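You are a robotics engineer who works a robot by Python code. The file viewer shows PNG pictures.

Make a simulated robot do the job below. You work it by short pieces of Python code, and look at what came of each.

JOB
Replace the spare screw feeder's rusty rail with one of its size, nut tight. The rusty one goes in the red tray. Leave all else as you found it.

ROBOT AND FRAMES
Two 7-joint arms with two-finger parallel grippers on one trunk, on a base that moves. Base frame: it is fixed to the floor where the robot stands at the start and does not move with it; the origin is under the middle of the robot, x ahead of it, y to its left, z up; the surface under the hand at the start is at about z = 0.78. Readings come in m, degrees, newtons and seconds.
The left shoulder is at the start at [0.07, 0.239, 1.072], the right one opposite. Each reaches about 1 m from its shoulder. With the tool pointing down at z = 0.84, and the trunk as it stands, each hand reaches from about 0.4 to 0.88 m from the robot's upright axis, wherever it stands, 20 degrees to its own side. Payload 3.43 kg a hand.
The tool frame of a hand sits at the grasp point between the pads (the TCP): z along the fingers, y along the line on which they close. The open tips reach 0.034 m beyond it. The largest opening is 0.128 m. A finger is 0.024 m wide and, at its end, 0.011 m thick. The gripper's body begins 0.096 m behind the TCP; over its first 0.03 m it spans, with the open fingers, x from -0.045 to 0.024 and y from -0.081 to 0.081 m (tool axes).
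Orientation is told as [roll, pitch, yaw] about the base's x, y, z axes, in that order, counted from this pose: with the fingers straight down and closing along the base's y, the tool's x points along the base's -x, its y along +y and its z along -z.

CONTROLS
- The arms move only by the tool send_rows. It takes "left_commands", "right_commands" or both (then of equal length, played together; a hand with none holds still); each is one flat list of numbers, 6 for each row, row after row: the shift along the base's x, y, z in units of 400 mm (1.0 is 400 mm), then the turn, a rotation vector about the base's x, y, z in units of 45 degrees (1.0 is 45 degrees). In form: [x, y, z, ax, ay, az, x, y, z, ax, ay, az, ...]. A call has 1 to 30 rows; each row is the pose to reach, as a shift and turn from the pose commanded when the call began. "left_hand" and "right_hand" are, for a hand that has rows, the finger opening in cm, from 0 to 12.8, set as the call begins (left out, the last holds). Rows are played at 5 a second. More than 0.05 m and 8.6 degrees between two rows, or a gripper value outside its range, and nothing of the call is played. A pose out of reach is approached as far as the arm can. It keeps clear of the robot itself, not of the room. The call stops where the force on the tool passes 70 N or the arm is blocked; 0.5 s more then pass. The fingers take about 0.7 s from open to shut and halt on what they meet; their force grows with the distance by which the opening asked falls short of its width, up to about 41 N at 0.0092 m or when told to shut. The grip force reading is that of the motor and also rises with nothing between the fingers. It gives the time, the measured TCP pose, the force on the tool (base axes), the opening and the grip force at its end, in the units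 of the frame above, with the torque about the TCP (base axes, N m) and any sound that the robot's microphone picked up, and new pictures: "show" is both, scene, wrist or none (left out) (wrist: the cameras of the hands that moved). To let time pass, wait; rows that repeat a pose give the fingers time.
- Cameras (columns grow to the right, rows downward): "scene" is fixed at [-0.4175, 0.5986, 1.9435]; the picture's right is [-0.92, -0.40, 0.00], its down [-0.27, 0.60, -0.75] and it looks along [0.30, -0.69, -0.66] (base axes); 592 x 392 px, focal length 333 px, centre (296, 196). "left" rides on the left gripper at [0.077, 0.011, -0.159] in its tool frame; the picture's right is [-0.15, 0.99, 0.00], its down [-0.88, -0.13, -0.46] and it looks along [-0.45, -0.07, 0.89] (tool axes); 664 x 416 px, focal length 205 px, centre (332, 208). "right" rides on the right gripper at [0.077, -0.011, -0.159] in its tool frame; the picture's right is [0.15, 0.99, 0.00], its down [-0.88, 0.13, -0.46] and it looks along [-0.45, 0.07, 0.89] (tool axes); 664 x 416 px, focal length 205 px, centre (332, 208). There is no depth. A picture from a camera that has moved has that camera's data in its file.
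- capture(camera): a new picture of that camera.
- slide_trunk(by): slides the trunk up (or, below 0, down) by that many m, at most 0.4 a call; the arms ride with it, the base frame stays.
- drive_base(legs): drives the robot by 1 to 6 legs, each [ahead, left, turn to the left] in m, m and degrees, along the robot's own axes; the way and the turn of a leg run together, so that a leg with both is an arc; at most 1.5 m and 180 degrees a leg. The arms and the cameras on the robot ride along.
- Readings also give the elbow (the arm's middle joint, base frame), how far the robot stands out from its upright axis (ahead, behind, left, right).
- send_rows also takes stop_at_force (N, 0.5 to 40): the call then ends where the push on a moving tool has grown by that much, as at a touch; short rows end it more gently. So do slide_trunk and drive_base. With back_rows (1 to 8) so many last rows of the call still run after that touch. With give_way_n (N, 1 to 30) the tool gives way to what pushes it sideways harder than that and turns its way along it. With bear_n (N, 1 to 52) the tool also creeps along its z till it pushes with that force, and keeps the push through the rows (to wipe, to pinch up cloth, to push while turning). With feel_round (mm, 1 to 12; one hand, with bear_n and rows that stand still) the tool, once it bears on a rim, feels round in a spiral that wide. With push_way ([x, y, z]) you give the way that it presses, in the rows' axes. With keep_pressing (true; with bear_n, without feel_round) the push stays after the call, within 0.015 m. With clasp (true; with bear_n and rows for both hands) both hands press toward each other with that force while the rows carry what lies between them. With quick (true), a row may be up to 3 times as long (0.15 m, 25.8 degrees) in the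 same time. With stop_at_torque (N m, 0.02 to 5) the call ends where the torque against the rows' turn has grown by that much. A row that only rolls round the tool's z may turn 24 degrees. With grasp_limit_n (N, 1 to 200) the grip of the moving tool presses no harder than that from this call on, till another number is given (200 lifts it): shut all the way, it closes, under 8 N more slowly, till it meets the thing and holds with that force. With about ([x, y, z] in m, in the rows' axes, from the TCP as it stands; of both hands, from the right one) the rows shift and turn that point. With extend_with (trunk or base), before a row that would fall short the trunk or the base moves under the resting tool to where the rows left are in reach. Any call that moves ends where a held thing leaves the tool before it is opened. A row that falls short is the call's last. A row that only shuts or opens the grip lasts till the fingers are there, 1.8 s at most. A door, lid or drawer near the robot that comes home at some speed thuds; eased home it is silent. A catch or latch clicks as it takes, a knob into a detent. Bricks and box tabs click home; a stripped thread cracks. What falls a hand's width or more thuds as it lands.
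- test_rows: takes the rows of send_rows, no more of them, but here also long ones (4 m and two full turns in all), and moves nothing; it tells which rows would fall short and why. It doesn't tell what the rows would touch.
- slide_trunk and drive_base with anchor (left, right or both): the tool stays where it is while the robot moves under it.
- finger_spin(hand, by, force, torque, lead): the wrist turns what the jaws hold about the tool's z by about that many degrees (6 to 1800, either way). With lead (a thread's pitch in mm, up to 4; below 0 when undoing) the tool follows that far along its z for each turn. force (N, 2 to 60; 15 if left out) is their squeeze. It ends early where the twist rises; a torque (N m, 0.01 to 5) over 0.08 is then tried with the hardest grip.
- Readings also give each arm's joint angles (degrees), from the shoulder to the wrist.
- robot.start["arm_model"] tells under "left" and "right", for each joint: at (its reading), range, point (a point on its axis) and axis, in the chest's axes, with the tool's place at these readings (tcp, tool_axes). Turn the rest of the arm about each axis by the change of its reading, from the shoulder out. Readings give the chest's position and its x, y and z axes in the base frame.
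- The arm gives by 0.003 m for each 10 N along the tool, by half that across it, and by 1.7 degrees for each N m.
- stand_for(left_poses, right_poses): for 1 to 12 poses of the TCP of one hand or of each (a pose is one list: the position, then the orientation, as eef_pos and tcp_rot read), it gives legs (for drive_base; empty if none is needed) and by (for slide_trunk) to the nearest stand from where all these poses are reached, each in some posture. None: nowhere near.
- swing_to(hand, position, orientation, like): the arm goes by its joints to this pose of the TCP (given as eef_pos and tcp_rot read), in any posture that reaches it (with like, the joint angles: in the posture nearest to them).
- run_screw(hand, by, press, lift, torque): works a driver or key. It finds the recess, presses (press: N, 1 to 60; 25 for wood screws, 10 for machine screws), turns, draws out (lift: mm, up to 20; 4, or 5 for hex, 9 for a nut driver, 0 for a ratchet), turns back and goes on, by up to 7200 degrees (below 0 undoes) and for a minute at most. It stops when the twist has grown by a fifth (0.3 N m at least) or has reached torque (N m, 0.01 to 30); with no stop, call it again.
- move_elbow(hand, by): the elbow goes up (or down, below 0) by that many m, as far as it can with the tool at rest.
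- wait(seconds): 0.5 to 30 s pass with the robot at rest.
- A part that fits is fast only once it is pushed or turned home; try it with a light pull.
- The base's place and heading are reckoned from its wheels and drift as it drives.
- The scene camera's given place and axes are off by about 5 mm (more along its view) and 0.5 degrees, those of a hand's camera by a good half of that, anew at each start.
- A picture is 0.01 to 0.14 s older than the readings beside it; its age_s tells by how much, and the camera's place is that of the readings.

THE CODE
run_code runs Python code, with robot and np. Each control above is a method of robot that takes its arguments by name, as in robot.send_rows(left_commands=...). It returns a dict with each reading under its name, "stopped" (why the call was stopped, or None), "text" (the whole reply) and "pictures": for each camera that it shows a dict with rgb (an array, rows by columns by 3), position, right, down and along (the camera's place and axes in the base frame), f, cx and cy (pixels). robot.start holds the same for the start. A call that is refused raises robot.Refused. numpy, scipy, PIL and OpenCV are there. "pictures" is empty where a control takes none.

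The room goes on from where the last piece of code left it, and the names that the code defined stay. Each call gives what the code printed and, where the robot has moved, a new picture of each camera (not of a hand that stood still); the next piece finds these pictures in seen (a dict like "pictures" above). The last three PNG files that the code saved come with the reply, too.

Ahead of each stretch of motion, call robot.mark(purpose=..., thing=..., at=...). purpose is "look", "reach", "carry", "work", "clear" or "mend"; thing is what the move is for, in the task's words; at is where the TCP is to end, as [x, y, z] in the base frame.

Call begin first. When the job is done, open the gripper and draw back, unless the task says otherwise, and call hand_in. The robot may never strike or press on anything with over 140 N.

Request:
begin()

```text
The code runs in /workdir/runs/start0.
time_s: 0.0
left_eef_pos: [0.6172, 0.2166, 1.0066]
left_tcp_rot: [0.0, 0.1, 0.0]
left_ft_force: [0.2, -0.5, -0.6]
left_ft_torque: [0.0, 0.0, -0.01]
left_width: 0.1279
left_grasp_force: 0.0
left_joint angles: [91.9, 35.7, -65.5, 95.3, 94.0, -115.3, 60.8]
left_elbow: [0.4359, 0.466, 1.0988]
right_eef_pos: [0.6277, -0.2111, 1.0162]
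right_tcp_rot: [0.0, 0.1, 0.1]
right_ft_force: [0.0, 0.0, -0.2]
right_ft_torque: [0.02, -0.02, 0.0]
right_width: 0.128
right_grasp_force: 0.1
right_joint angles: [93.6, 33.9, -66.5, 91.8, -86.0, 115.3, -120.7]
right_elbow: [0.4393, -0.452, 1.1101]
trunk travel left (down, up): [-0.553, 0.387]
robot x, y, heading: [-0.0026, -0.0035, -0.2]
stands out: [0.684, 0.299, 0.55, 0.538]
chest position: [0.0035, -0.0005, 1.0726]
chest axes: [[1.0, 0.0, -0.0047], [0.0, 1.0, 0.0], [0.0047, 0.0, 1.0]]
at 0 s; pictures: scene, right, left
```

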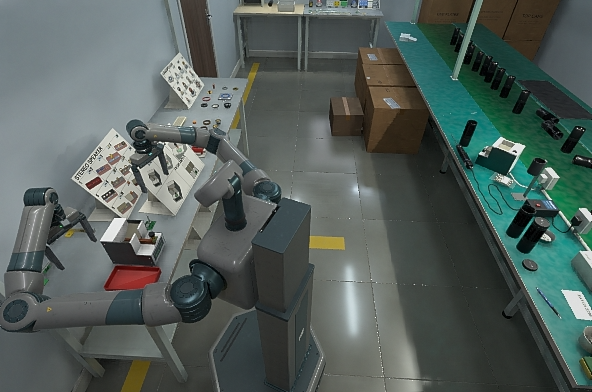

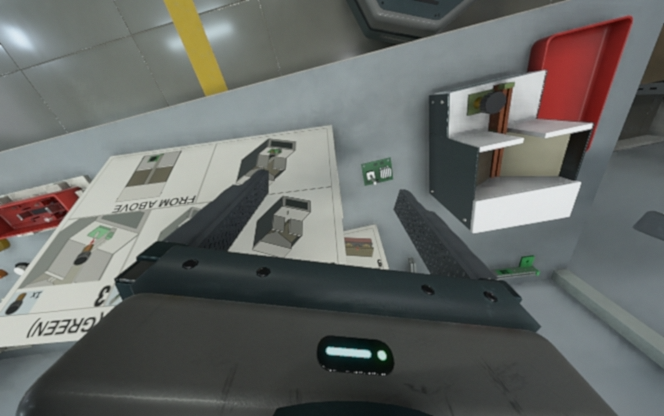

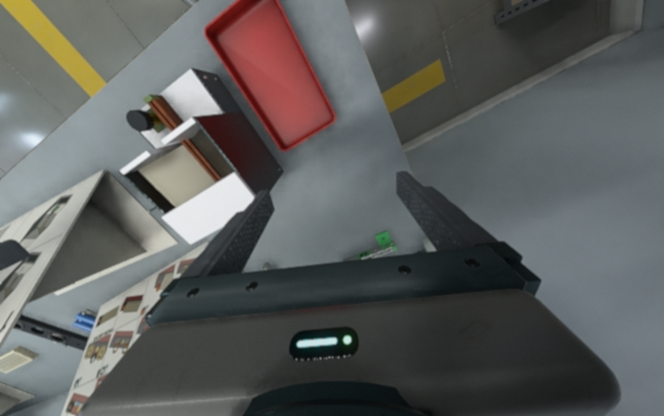

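```python
from PIL import Image
import os, json
print(os.getcwd(), os.listdir('.'))
S=robot.start
print(S.keys())
for k,p in S['pictures'].items():
    print(k, {a:(b if a!='rgb' else b.shape) for a,b in p.items()})
def save(p,name,box=None,s=3):
    im=Image.fromarray(p['rgb'] if isinstance(p,dict) else p)
    if box: im=im.crop(box)
    im=im.resize((int(im.width*s),int(im.height*s)),Image.LANCZOS)
    im.save(name)
save(S['pictures']['scene'],'a.png',(0,90,260,340),5)
save(S['pictures']['right'],'b.png',None,2.4)
save(S['pictures']['left'],'c.png',None,2.4)
print(S['arm_model'])
```

```text
/workdir/runs/start0 ['now.json', '.link', '.new', '.mark', '.shown', 'printed.txt', 'pics']
dict_keys(['stopped', 'text', 'time_s', 'left_eef_pos', 'left_tcp_rot', 'left_ft_force', 'left_ft_torque', 'left_width', 'left_grasp_force', 'left_joint angles', 'left_elbow', 'right_eef_pos', 'right_tcp_rot', 'right_ft_force', 'right_ft_torque', 'right_width', 'right_grasp_force', 'right_joint angles', 'right_elbow', 'trunk travel left (down, up)', 'robot x, y, heading', 'stands out', 'chest position', 'chest axes', 'pictures', 'arm_model'])
scene {'position': array([-0.4175,  0.5986,  1.9435]), 'right': array([-0.915 , -0.4035,  0.    ]), 'down': array([-0.2664,  0.604 , -0.7511]), 'along': array([ 0.3031, -0.6873, -0.6602]), 'f': 333.4, 'cx': 296.0, 'cy': 196.0, 'age_s': 0.025, 'rgb': (392, 592, 3)}
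right {'position': array([ 0.5545, -0.2213,  1.1756]), 'right': array([-1.457e-01,  9.893e-01, -1.000e-04]), 'down': array([0.8814, 0.1298, 0.4542]), 'along': array([ 0.4493,  0.066 , -0.8909]), 'f': 205.2, 'cx': 332.0, 'cy': 208.0, 'age_s': 0.029, 'rgb': (416, 664, 3)}
left {'position': array([0.5396, 0.229 , 1.162 ]), 'right': array([1.456e-01, 9.894e-01, 3.000e-04]), 'down': array([ 0.8814, -0.1298,  0.4543]), 'along': array([ 0.4494, -0.0658, -0.8909]), 'f': 205.2, 'cx': 332.0, 'cy': 208.0, 'age_s': 0.02, 'rgb': (416, 664, 3)}
{'left': {'at': [91.87, 35.7, -65.46, 95.27, 93.98, -115.27, 60.8], 'range': [[-66.0, 170.0], [-23.0, 147.0], [-147.0, 147.0], [2.0, 144.0], [-164.0, 164.0], [-115.0, 115.0], [-172.0, 172.0]], 'point': [[0.065, 0.1632, 0.0007], [0.065, 0.2394, 0.0007], [0.1693, 0.3144, 0.0046], [0.4294, 0.4653, 0.0279], [0.5046, 0.397, 0.0765], [0.6049, 0.2164, 0.175], [0.6054, 0.2164, 0.12]], 'axis': [[0.0, -1.0, 0.0], [-0.0374, 0.0, 0.9993], [-0.8115, -0.5835, -0.0304], [0.2762, -0.3373, -0.9], [-0.4383, 0.7892, -0.4303], [-0.8724, -0.4887, -0.0076], [-0.0084, -0.0005, 1.0]], 'slides': [False, False, False, False, False, False, False], 'tcp': [0.6069, 0.2165, -0.061], 'tool_axes': [[-1.0, -0.001, -0.0084], [-0.001, 1.0, 0.0004], [0.0084, 0.0005, -1.0]]}, 'right': {'at': [93.64, 33.94, -66.5, 91.76, -86.03, 115.27, -120.69], 'range': [[-66.0, 170.0], [-23.0, 147.0], [-147.0, 147.0], [2.0, 144.0], [-164.0, 164.0], [-115.0, 115.0], [-172.0, 172.0]], 'point': [[0.065, -0.1633, 0.0007], [0.065, -0.2395, 0.0007], [0.1714, -0.3113, 0.0079], [0.4353, -0.4539, 0.039], [0.5122, -0.3876, 0.0877], [0.617, -0.2096, 0.1863], [0.6175, -0.2096, 0.1313]], 'axis': [[0.0, -1.0, 0.0], [0.0681, 0.0, -0.9977], [0.8277, -0.5584, 0.0565], [-0.2846, -0.3308, 0.8997], [0.458, 0.7776,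 0.4308], [-0.8598, 0.5105, -0.0073], [0.0084, 0.0, -1.0]], 'slides': [False, False, False, False, False, False, False], 'tcp': [0.619, -0.2096, -0.0497], 'tool_axes': [[-1.0, 0.0001, -0.0084], [0.0001, 1.0, 0.0], [0.0084, 0.0, -1.0]]}}
at 0 s; pictures: a.png, b.png, c.png
```

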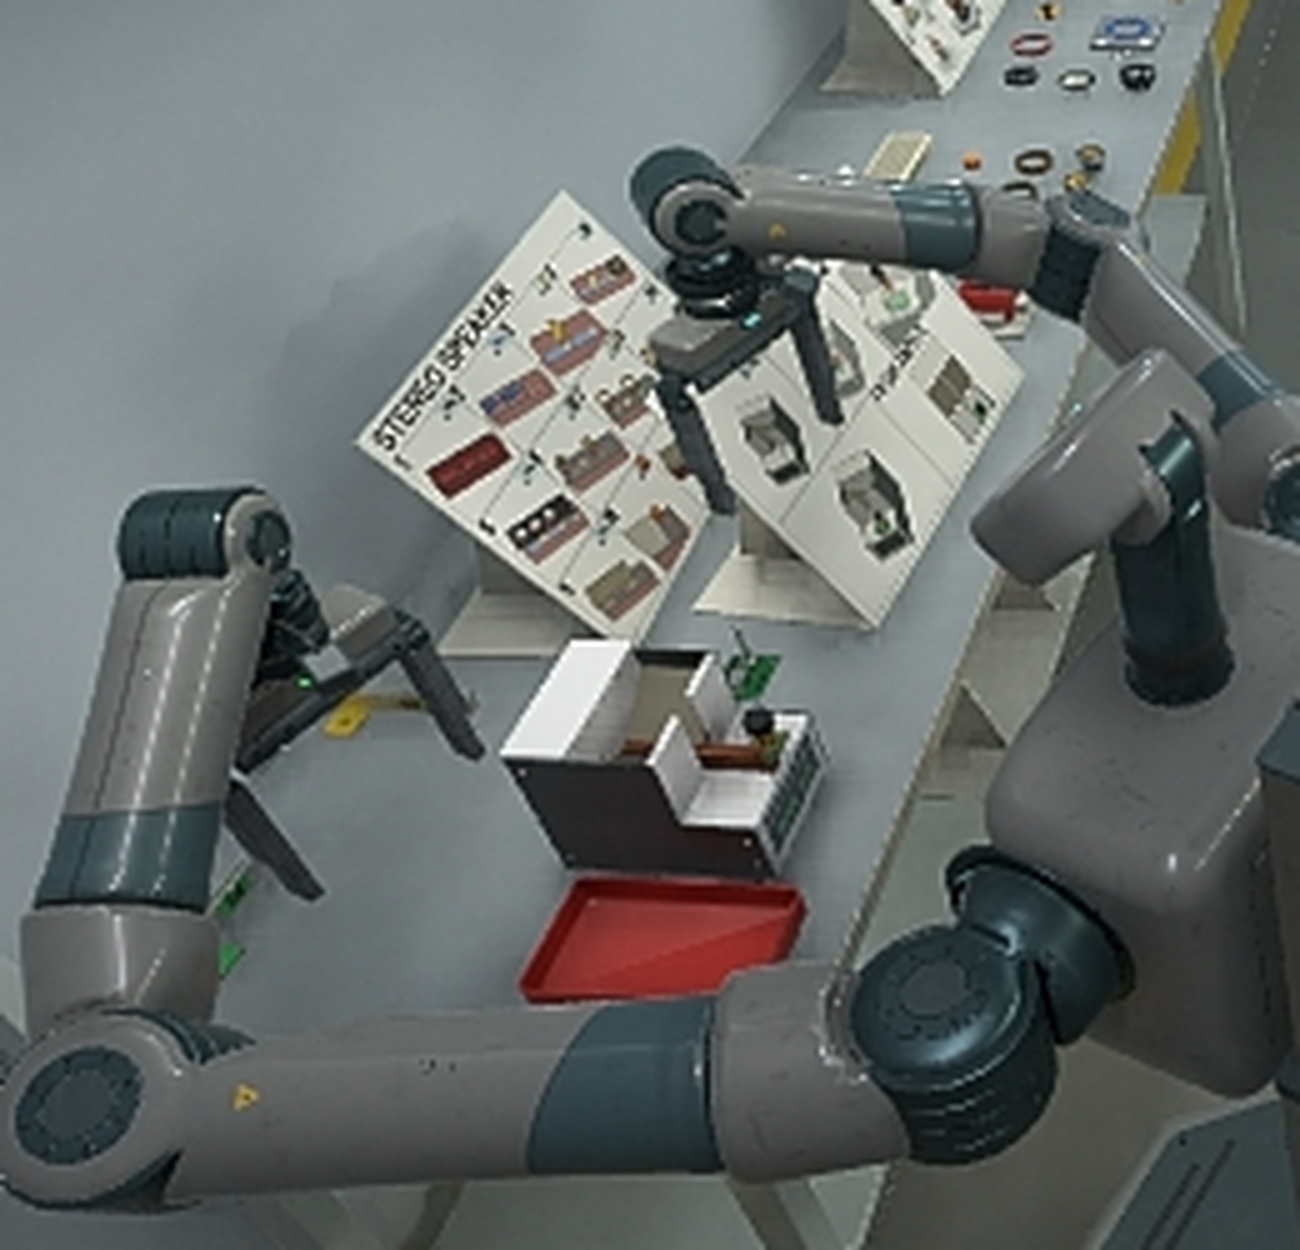

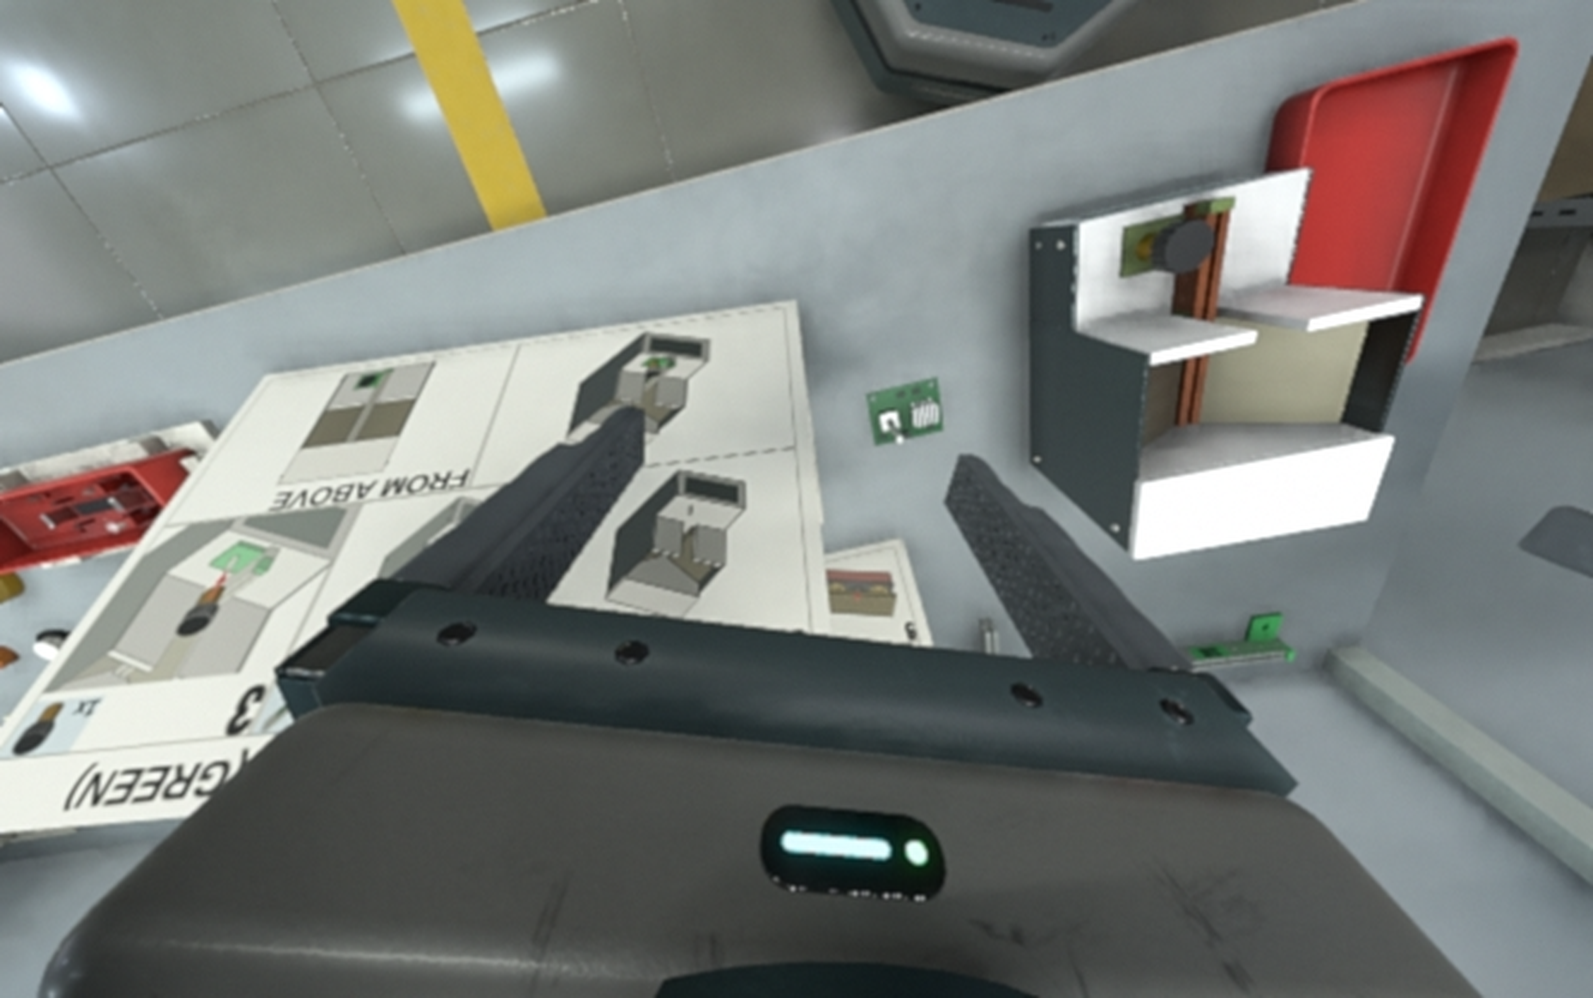

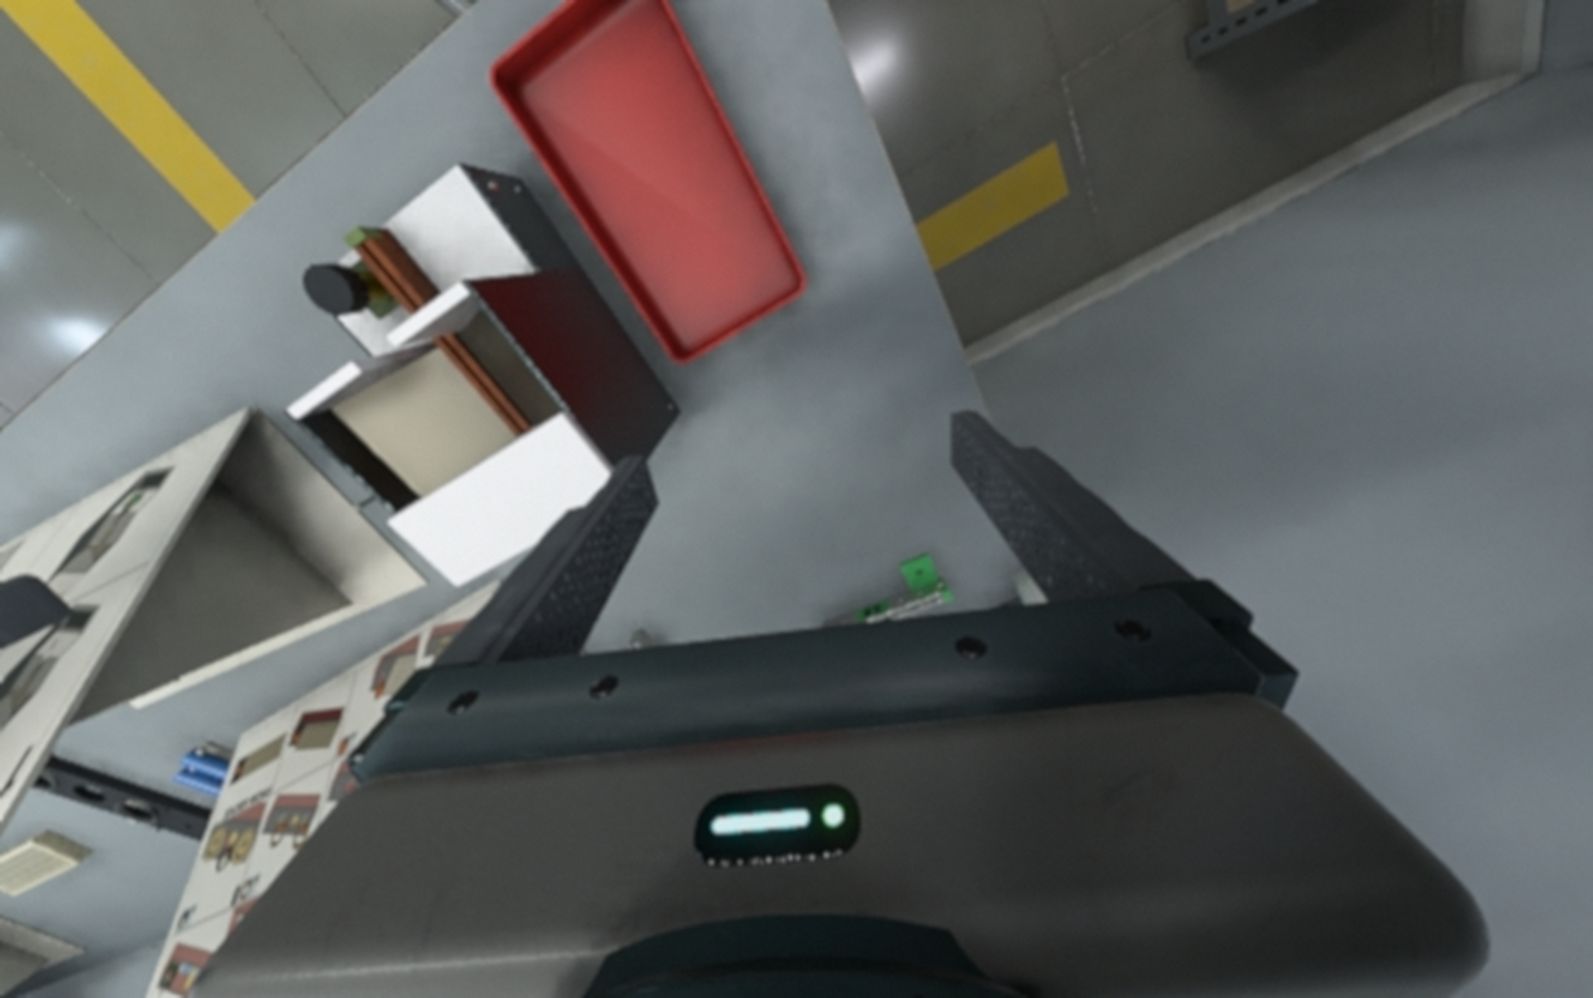

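```python
def cap(cam,n=1):
    ps=[robot.capture(camera=cam) for _ in range(n)]
    ps=[p['pictures'][cam] if 'pictures' in p else p for p in ps]
    p=dict(ps[-1]); p['rgb']=np.clip(np.mean([q['rgb'].astype(float) for q in ps],0)+.5,0,255).astype(np.uint8)
    return p
def ray(p,u,v):
    d=np.array(p['along'])+np.array(p['right'])*(u-p['cx'])/p['f']+np.array(p['down'])*(v-p['cy'])/p['f']
    return np.array(p['position']),d/np.linalg.norm(d)
def onz(p,u,v,z):
    o,d=ray(p,u,v); return o+d*(z-o[2])/d[2]
def proj(p,X):
    X=np.array(X,float)-p['position']; z=X@p['along']
    return np.stack([p['cx']+p['f']*(X@p['right'])/z, p['cy']+p['f']*(X@p['down'])/z],-1)
def tri(*obs):
    A=np.zeros((3,3));b=np.zeros(3)
    for p,u,v in obs:
        o,d=ray(p,u,v);M=np.eye(3)-np.outer(d,d);A+=M;b+=M@o
    X=np.linalg.solve(A,b)
    return X,[np.round(proj(p,X)-[u,v],1) for p,u,v in obs]
P0={c:cap(c,6) for c in ['scene','left','right']}
save(P0['right'],'a.png',(410,50,610,250),6)
save(P0['left'],'b.png',(100,50,300,250),6)
save(P0['scene'],'c.png',(30,190,180,310),9)
```

```text
at 0 s; pictures: a.png, b.png, c.png
```

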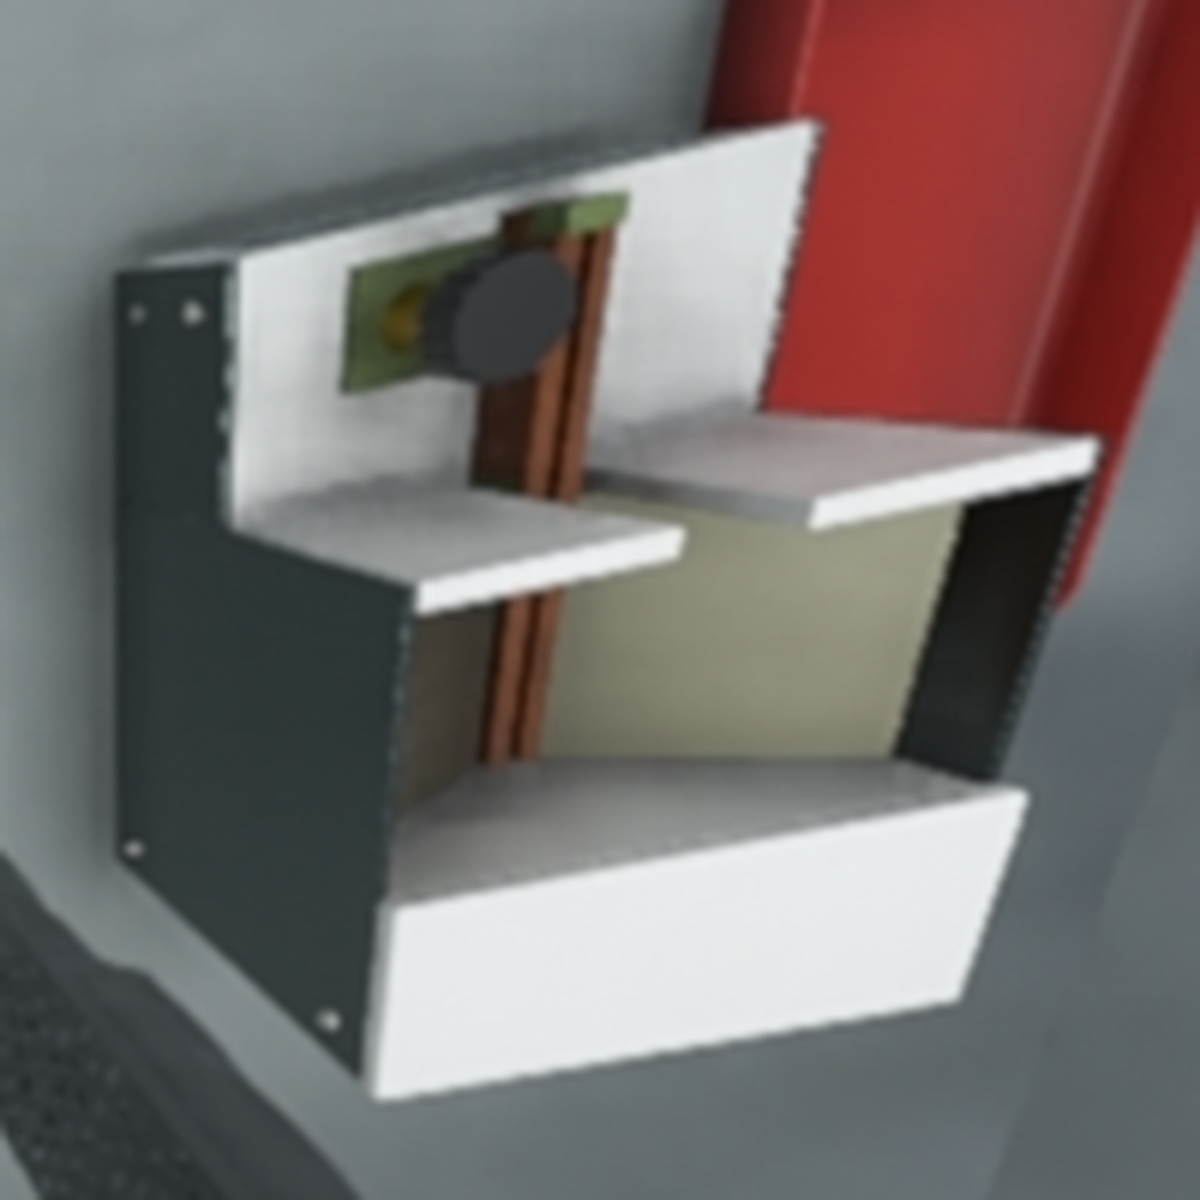

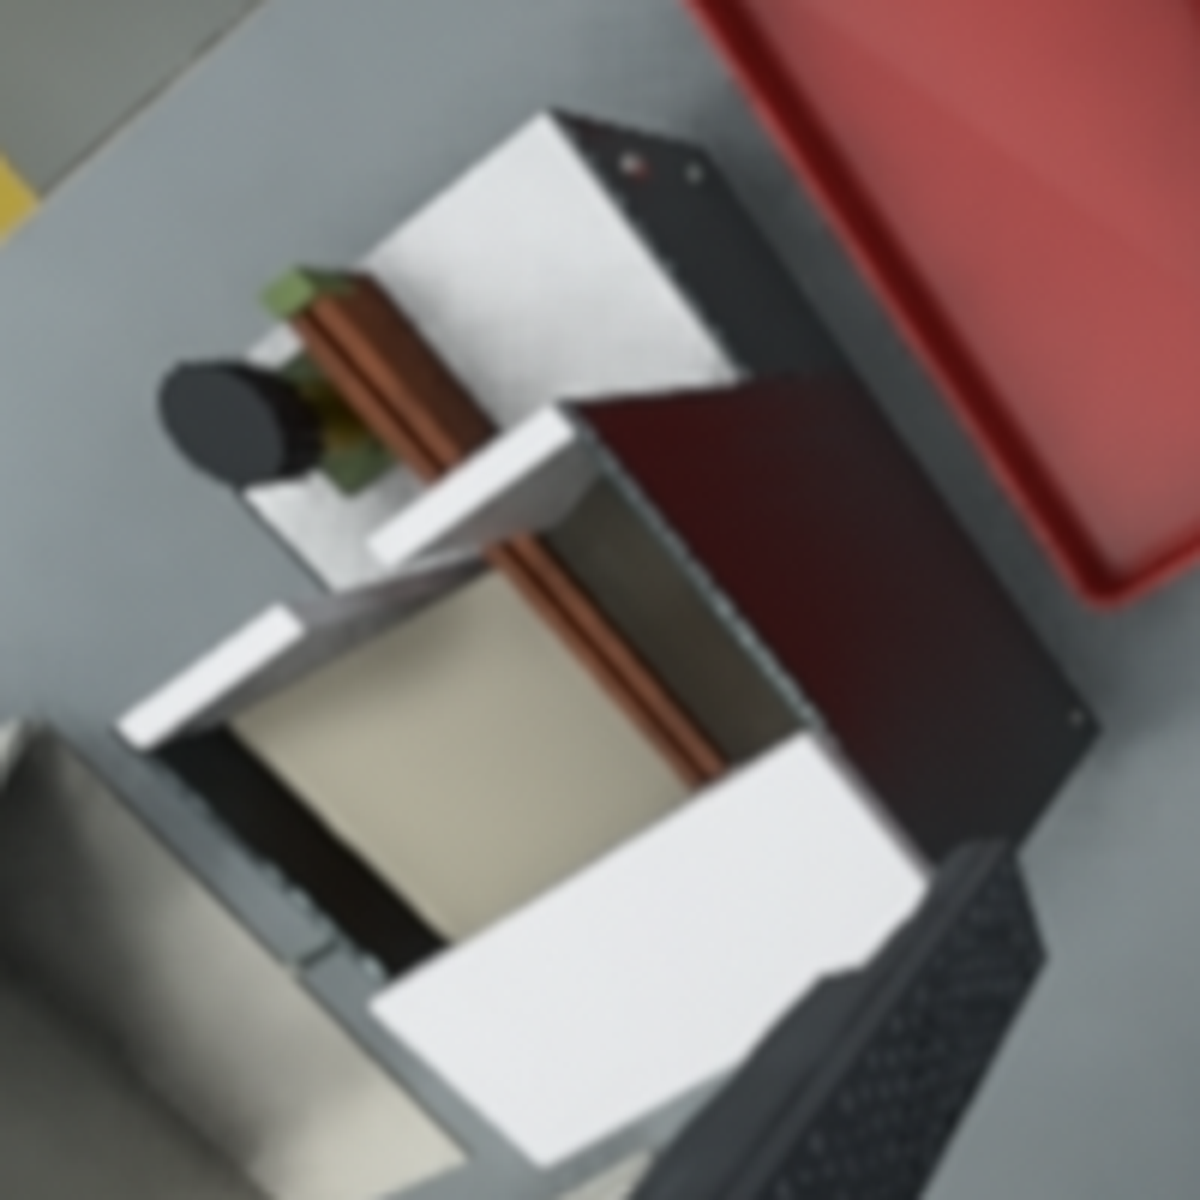

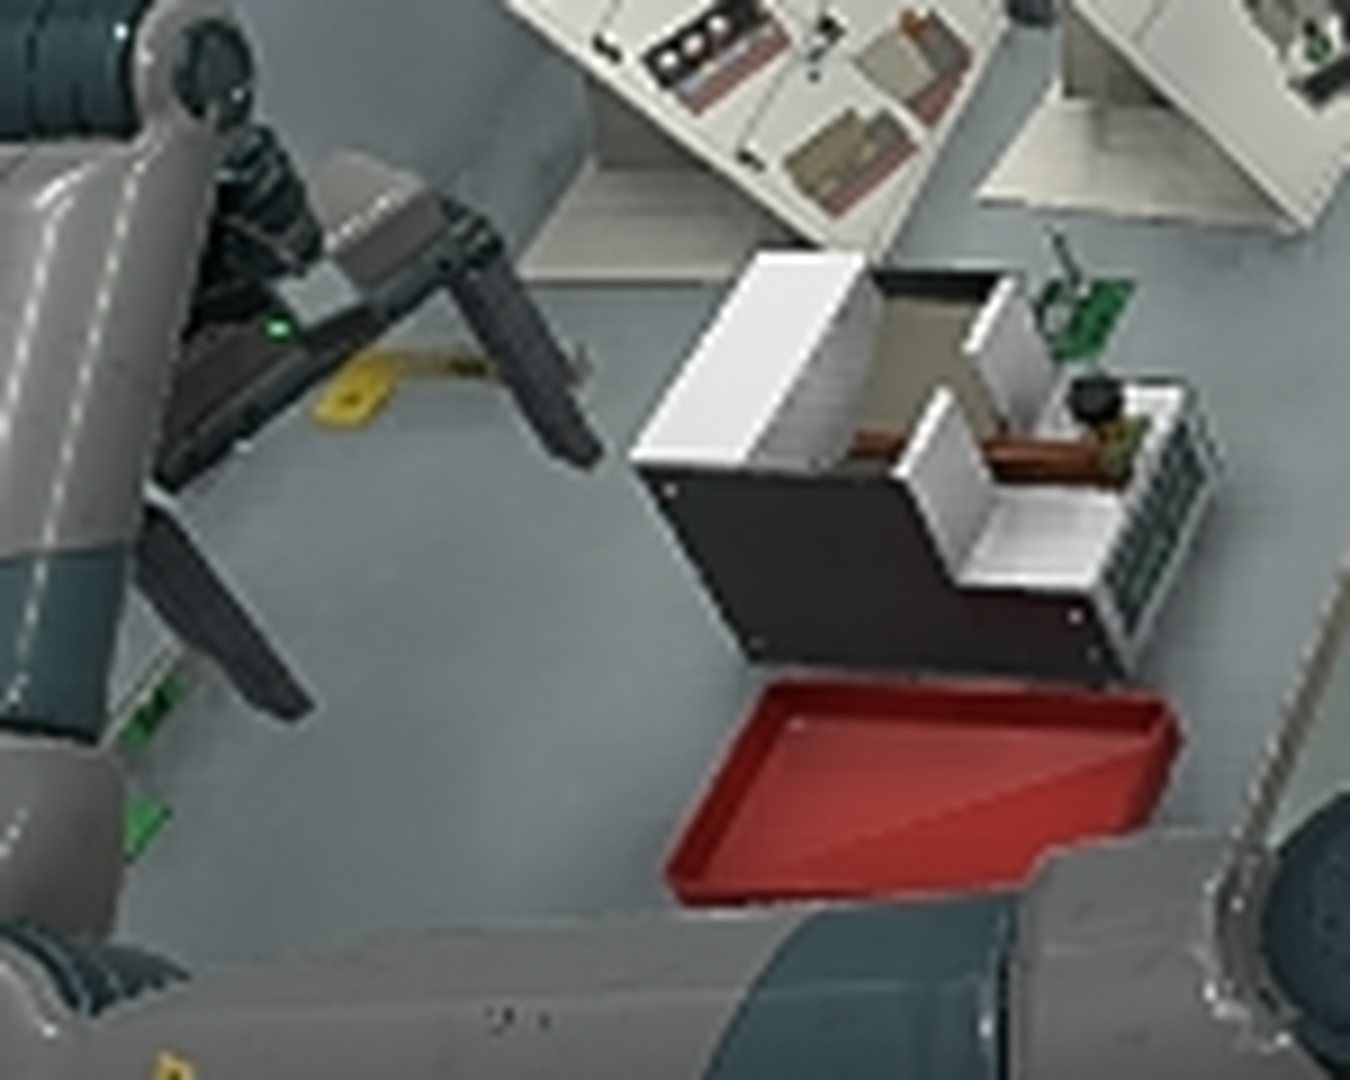

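```python
R_=lambda u,v:(P0['right'],410+u/6,50+v/6)
L_=lambda u,v:(P0['left'],100+u/6,50+v/6)
S_=lambda u,v:(P0['scene'],30+u/9,190+v/9)
pts={
'knobtop':[R_(515,316),L_(218,425),S_(1097,390)],
'endblock':[R_(597,212),L_(287,292)],
'deck front +y':[R_(818,122),L_(548,110),S_(1095,590)],
'deck front -y':[R_(238,262),S_(1185,388)],
'back top +y front':[R_(1027,793),L_(808,733),S_(748,466)],
'back top +y back':[R_(958,998),L_(928,885),S_(632,460)],
'back top -y front':[R_(393,908),L_(370,1003),S_(865,256)],
'back top -y back':[R_(375,1100),L_(543,1167),S_(760,254)],
'wall +y outer front':[R_(1098,437),L_(553,403)],
'wall +y inner front':[R_(812,498),L_(368,543)],
'wall -y inner front':[R_(684,527),L_(283,603)],
'wall -y outer front':[R_(416,583),L_(117,727)],
'bottom +y back':[L_(1100,730),S_(750,660)],
}
for k,o in pts.items():
    X,e=tri(*o); print(k,X.round(4),e)
    if len(o)==3:
        X,e=tri(*o[:2]); print('   ',X.round(4),e)
im=Image.fromarray(P0['right']['rgb']).crop((0,110,400,360)).rotate(180); im.resize((1600,1000),Image.LANCZOS).save('a.png')
save(P0['scene'],'b.png',(125,135,215,225),12)
im=Image.new('RGB',(1500,1200))
im.paste(Image.fromarray(P0['right']['rgb']).crop((400,240,550,300)).resize((1500,600),Image.LANCZOS),(0,0))
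im.paste(Image.fromarray(P0['left']['rgb']).crop((300,215,450,275)).resize((1500,600),Image.LANCZOS),(0,600))
im.save('c.png')
```

```text
knobtop [ 0.5241 -0.0217  0.8897] [array([-0.9, -0.2]), array([-8.2,  1.9]), array([-0.7,  2. ])]
    [ 0.5233 -0.0162  0.8834] [array([ 0. , -0.1]), array([0. , 0.1])]
endblock [5.008e-01 8.000e-04 8.697e-01] [array([ 0.1, -0.1]), array([0.1, 0.1])]
deck front +y [0.4746 0.0515 0.8528] [array([-0.1, -0.5]), array([-6.6,  0.7]), array([-1. ,  1.7])]
    [0.4738 0.0569 0.847 ] [array([-0.1,  0.1]), array([-0.1, -0.2])]
deck front -y [ 0.5191 -0.0673  0.8598] [array([-0.4, -0.8]), array([-0.3,  0. ])]
back top +y front [0.5953 0.0996 0.9327] [array([ 0.7, -0.4]), array([-6.2,  2.8]), array([-0.7,  1.8])]
    [0.5955 0.1052 0.9278] [array([ 0.4, -1. ]), array([0.3, 1. ])]
back top +y back [0.637  0.1157 0.9354] [array([ 3.6, -2.8]), array([-2.1,  8.6]), array([0.9, 1.6])]
    [0.636  0.1181 0.9297] [array([ 1.3, -5.2]), array([1.1, 5.6])]
back top -y front [ 0.6413 -0.0188  0.9323] [array([-0.4,  0.8]), array([-7. ,  4.3]), array([0.1, 2.2])]
    [ 0.641  -0.0138  0.9256] [array([ 0.2, -1.1]), array([0.3, 1. ])]
back top -y back [ 6.886e-01 -5.000e-04  9.324e-01] [array([-0.4,  0.3]), array([-5.6,  4.2]), array([-0.,  2.])]
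    [0.6889 0.0041 0.9267] [array([ 0.1, -1.4]), array([0.2, 1.4])]
wall +y outer front [0.5306 0.0784 0.921 ] [array([-0.1,  0.1]), array([-0.1, -0.2])]
wall +y inner front [0.5486 0.0321 0.9198] [array([ 0. , -0.1]), array([0., 0.])]
wall -y inner front [0.5569 0.0102 0.9199] [array([ 0.2, -0.4]), array([0.2, 0.3])]
wall -y outer front [ 0.575  -0.0371  0.9195] [array([ 0.1, -0.3]), array([0.1, 0.3])]
bottom +y back [0.6335 0.1221 0.8067] [array([-3., -0.]), array([-1.,  1.])]
at 0 s; pictures: a.png, b.png, c.png
```

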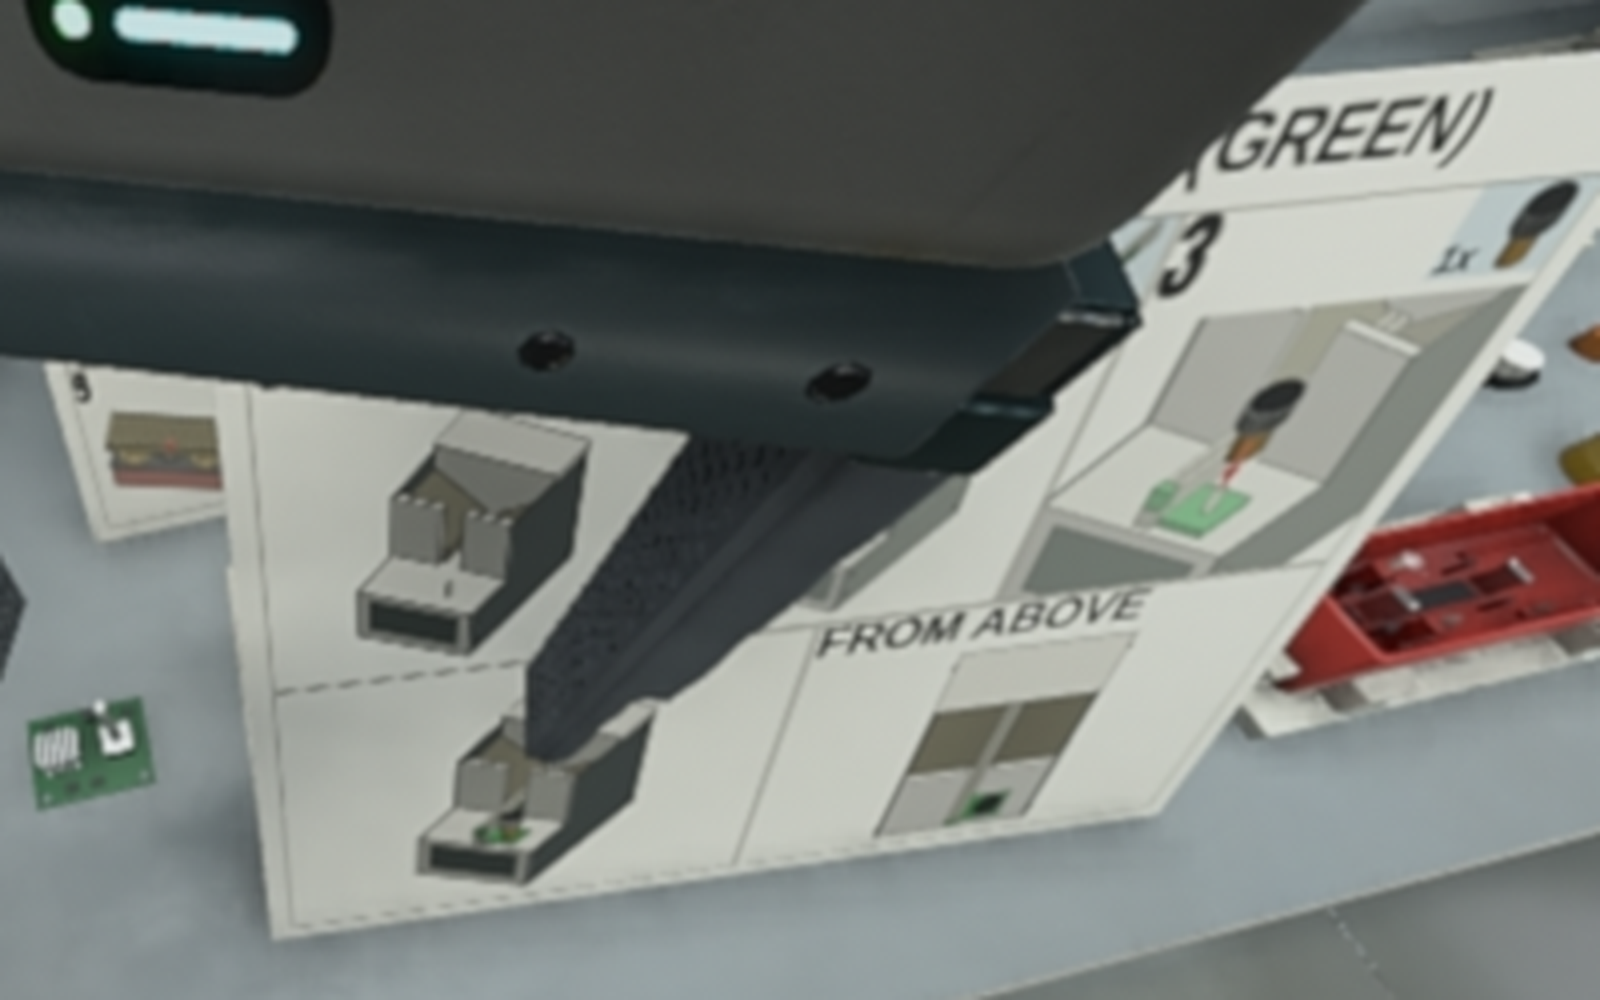

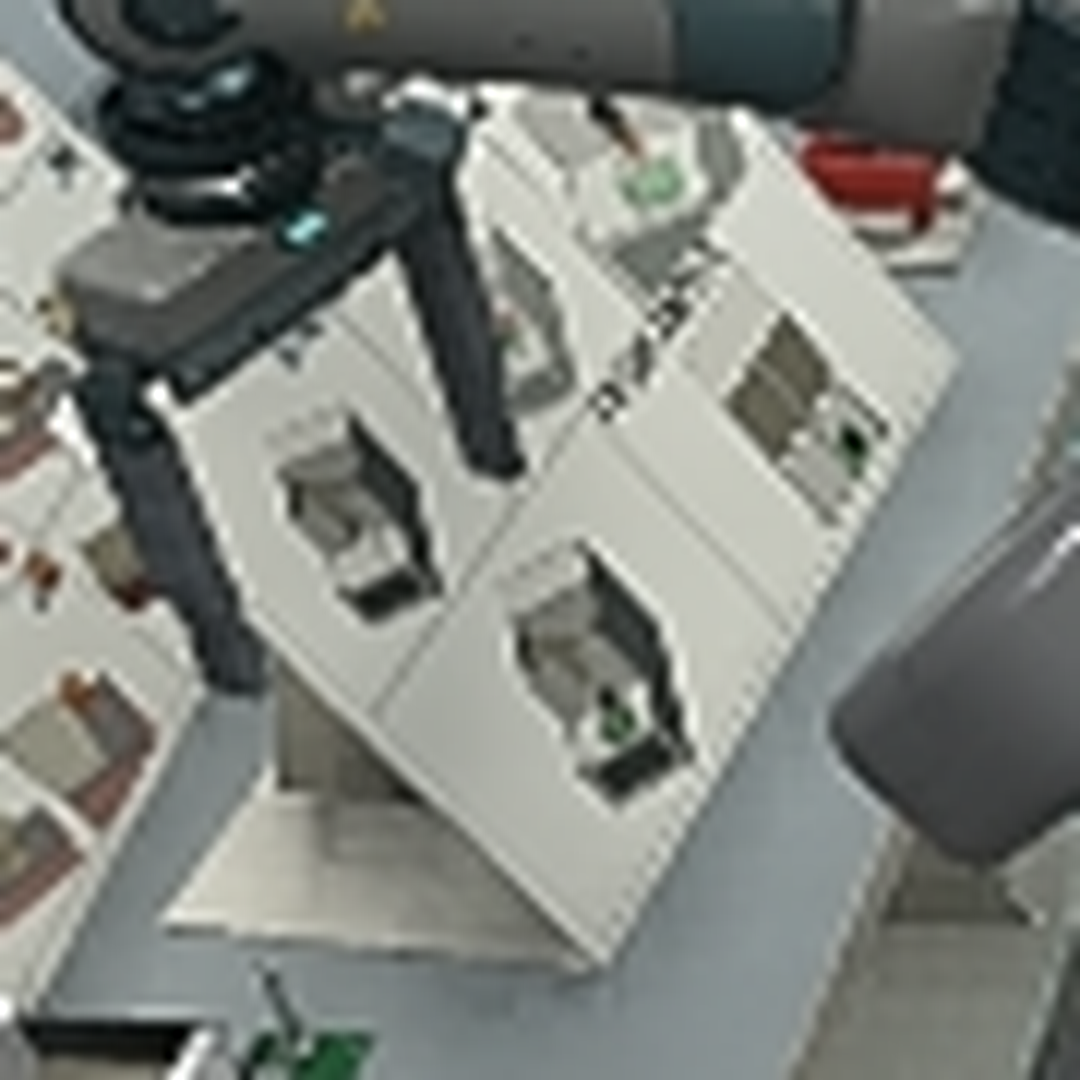

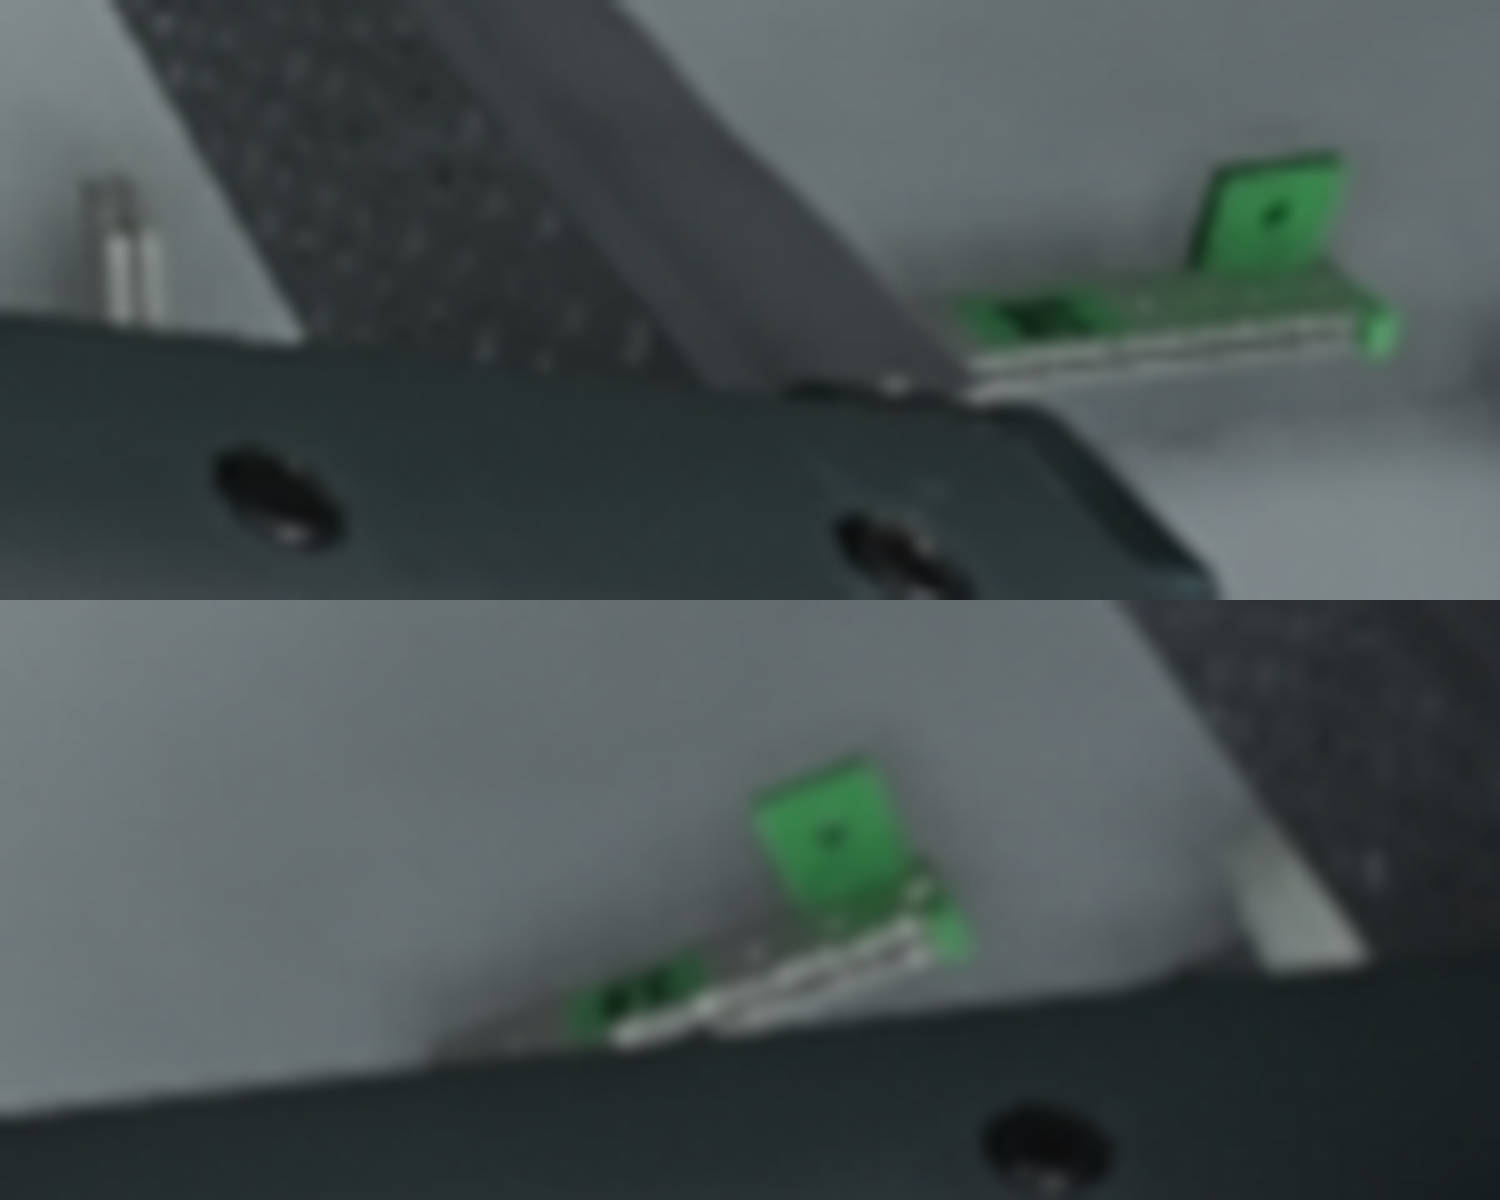

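```python
from scipy.spatial.transform import Rotation as Rot, Slerp
Rr=lambda u,v:(P0['right'],400+u/10,240+v/10)
Ll=lambda u,v:(P0['left'],300+u/10,215+(v-600)/10)
for k,o in {'hole':[Rr(1275,213),Ll(832,836)],'endblk':[Rr(1380,332),Ll(950,937)],'tabc1':[Rr(1342,160),Ll(870,762)],'tabc2':[Rr(1222,175),Ll(753,805)],'label':[Rr(1040,318),Ll(637,995)]}.items():
    print(k,*tri(*o))
# tray corners
r=lambda u,v:(P0['right'],u/2.4,v/2.4); l=lambda u,v:(P0['left'],u/2.4,v/2.4)
print('tray near -y',*tri(r(1310,92),l(493,72)))
for n,(u,v) in {'a':(493,72),'b':(682,364),'c':(808,285)}.items(): print(n,onz(*l(u,v),0.81).round(3))
print('d',onz(*r(1517,40),0.81).round(3))
print('board bl',*tri(r(797,300),l(250,408)))
print('yellow end',onz(P0['right'],413.5,263.5,0.80), 'yellow tab',onz(*S_(350,400),0.783),'green tab',onz(*S_(135,825),0.783))
print('table left edge',onz(*l(828,0),0.78),onz(*l(985,410),0.78))
print('table front edge',onz(*r(0,365),0.78),onz(*r(1370,0),0.78))
R0=np.diag([-1.,1,-1])
def Rof(rpy): return Rot.from_euler('xyz',rpy,degrees=True)
state=dict(S)
def rows_to(p0,r0,poses):
    out=[]
    for p,r in poses:
        out+=list((np.array(p)-p0)/0.4)+list((r*r0.inv()).as_rotvec(degrees=True)/45)
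    return [float(x) for x in out]
def test(hand,poses):
    p0=np.array(state[hand+'_eef_pos']);r0=Rof(state[hand+'_tcp_rot'])
    t=robot.test_rows(**{hand+'_commands':rows_to(p0,r0,[(p,Rof(r)) for p,r in poses])})
    print(t['text']); return t
t=test('right',[([0.523,-0.016,0.97],[0,0,21]),([0.523,-0.016,0.907],[0,0,21])]); print(t)
t=test('left',[([0.535,0.014,0.97],[0,0,21]),([0.535,0.014,0.888],[0,0,21]),([0.535,0.014,1.0],[0,0,21]),([0.48,0.17,0.83],[0,0,21]),([0.78,0.26,0.9],[0,0,-70]),([0.78,0.26,0.82],[0,0,-70])])
```

```text
hole [0.82450869 0.30331677 0.78527413] [array([-0.1, -0.8]), array([0.2, 0.9])]
endblk [0.84194374 0.32443624 0.80372676] [array([-0.1, -1. ]), array([0.3, 1.1])]
tabc1 [0.80790434 0.31276989 0.78297038] [array([-0.1, -1. ]), array([0.2, 1. ])]
tabc2 [0.81631402 0.28672757 0.7825987 ] [array([-0.1, -1.1]), array([0.2, 1.2])]
label [0.85943568 0.25635678 0.79097853] [array([-0.1, -1.1]), array([0.2, 1.2])]
tray near -y [0.42658013 0.07104254 0.80159057] [array([ 0.3, -0.5]), array([0.2, 0.5])]
a [0.429 0.075 0.81 ]
b [0.6   0.139 0.81 ]
c [0.562 0.233 0.81 ]
d [0.392 0.166 0.81 ]
board bl [ 0.58837408 -0.21620424  0.7811983 ] [array([-0. , -0.1]), array([0., 0.])]
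yellow end [0.86248502 0.02028245 0.8       ] yellow tab [0.97433116 0.0659243  0.783     ] green tab [0.8386372  0.28803177 0.783     ]
table left edge [0.41669257 0.26531016 0.78      ] [0.67519352 0.36082827 0.78      ]
table front edge [ 0.72796731 -0.83350761  0.78      ] [0.37484904 0.09657016 0.78      ]
every row is in reach
{'stopped': None, 'text': 'every row is in reach', 'every row is in reach': '', 'pictures': {}}
every row is in reach
at 0 s; pictures: scene
```

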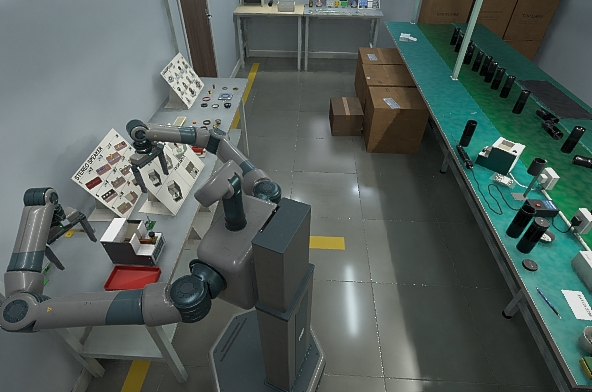

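```python
t=test('left',[([0.535,0.014,0.97],[0,0,21]),([0.535,0.014,0.888],[0,0,21]),([0.535,0.014,1.0],[0,0,21]),([0.48,0.17,0.83],[0,0,21]),([0.855,0.28,0.92],[0,0,-72]),([0.855,0.28,0.82],[0,0,-72]),([0.855,0.28,0.92],[0,0,-72]),([0.535,0.014,1.0],[0,0,21])])
print(robot.stand_for(left_poses=[[0.855,0.28,0.82,0,0,-72],[0.535,0.014,0.888,0,0,21]]))
```

```text
left hand would fall short: row 5, 6, 7 (row 5: the arm is stretched; short by 0.021 m and 5.0 degrees; another posture of the arm reaches the last pose; with extend_with the robot looks for a place from which the rows are in reach)
{'stopped': None, 'text': 'legs: [[0.075, 0.0, 0.0], [0.0, 0.0, -30.0]]\nby: 0.0', 'legs': [[0.075, 0.0, 0.0], [0.0, 0.0, -30.0]], 'by': 0.0, 'pictures': {}}
at 0 s; pictures: scene
```

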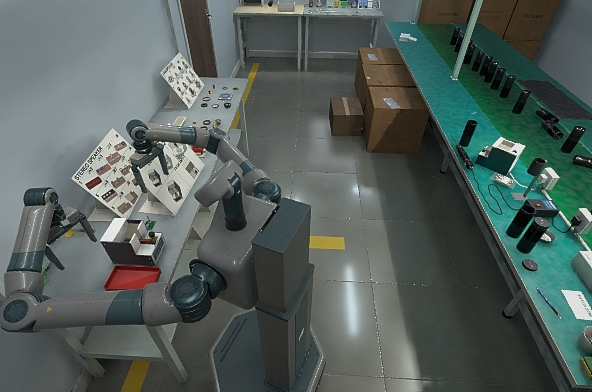

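```python
save(P0['scene'],'a.png',(40,170,350,392),5)
save(P0['right'],'b.png',(300,0,560,100),6)
p=P0['scene']
print('leg foot',onz(p,183,381,0))
for uv in [(209,353),(233,316),(255,309),(311,333),(326,358),(316,391),(216,391)]:
    print(uv,[onz(p,*uv,z).round(3) for z in (0.15,0.25,0.3)])
for uv in [(365,36),(397,42),(375,22),(437,30)]:
    print(uv,[onz(P0['right'],*uv,z).round(3) for z in (0.03,0.15,0.25,0.3)])
```

```text
leg foot [0.42235622 0.20991362 0.        ]
(209, 353) [array([0.319, 0.072, 0.15 ]), array([0.278, 0.102, 0.25 ]), array([0.258, 0.116, 0.3  ])]
(233, 316) [array([ 0.315, -0.16 ,  0.15 ]), array([ 0.274, -0.118,  0.25 ]), array([ 0.254, -0.097,  0.3  ])]
(255, 309) [array([ 0.22, -0.25,  0.15]), array([ 0.185, -0.203,  0.25 ]), array([ 0.167, -0.179,  0.3  ])]
(311, 333) [array([-0.135, -0.248,  0.15 ]), array([-0.151, -0.201,  0.25 ]), array([-0.159, -0.177,  0.3  ])]
(326, 358) [array([-0.258, -0.154,  0.15 ]), array([-0.267, -0.112,  0.25 ]), array([-0.271, -0.091,  0.3  ])]
(316, 391) [array([-0.267,  0.014,  0.15 ]), array([-0.275,  0.047,  0.25 ]), array([-0.279,  0.063,  0.3  ])]
(216, 391) [array([0.181, 0.212, 0.15 ]), array([0.148, 0.233, 0.25 ]), array([0.131, 0.244, 0.3  ])]
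(365, 36) [array([ 0.273, -0.117,  0.03 ]), array([ 0.302, -0.128,  0.15 ]), array([ 0.327, -0.137,  0.25 ]), array([ 0.339, -0.141,  0.3  ])]
(397, 42) [array([0.272, 0.028, 0.03 ]), array([0.302, 0.002, 0.15 ]), array([ 0.327, -0.019,  0.25 ]), array([ 0.339, -0.03 ,  0.3  ])]
(375, 22) [array([ 0.22 , -0.084,  0.03 ]), array([ 0.255, -0.099,  0.15 ]), array([ 0.284, -0.111,  0.25 ]), array([ 0.299, -0.117,  0.3  ])]
(437, 30) [array([0.207, 0.188, 0.03 ]), array([0.243, 0.146, 0.15 ]), array([0.274, 0.11 , 0.25 ]), array([0.289, 0.092, 0.3  ])]
at 0 s; pictures: a.png, b.png
```

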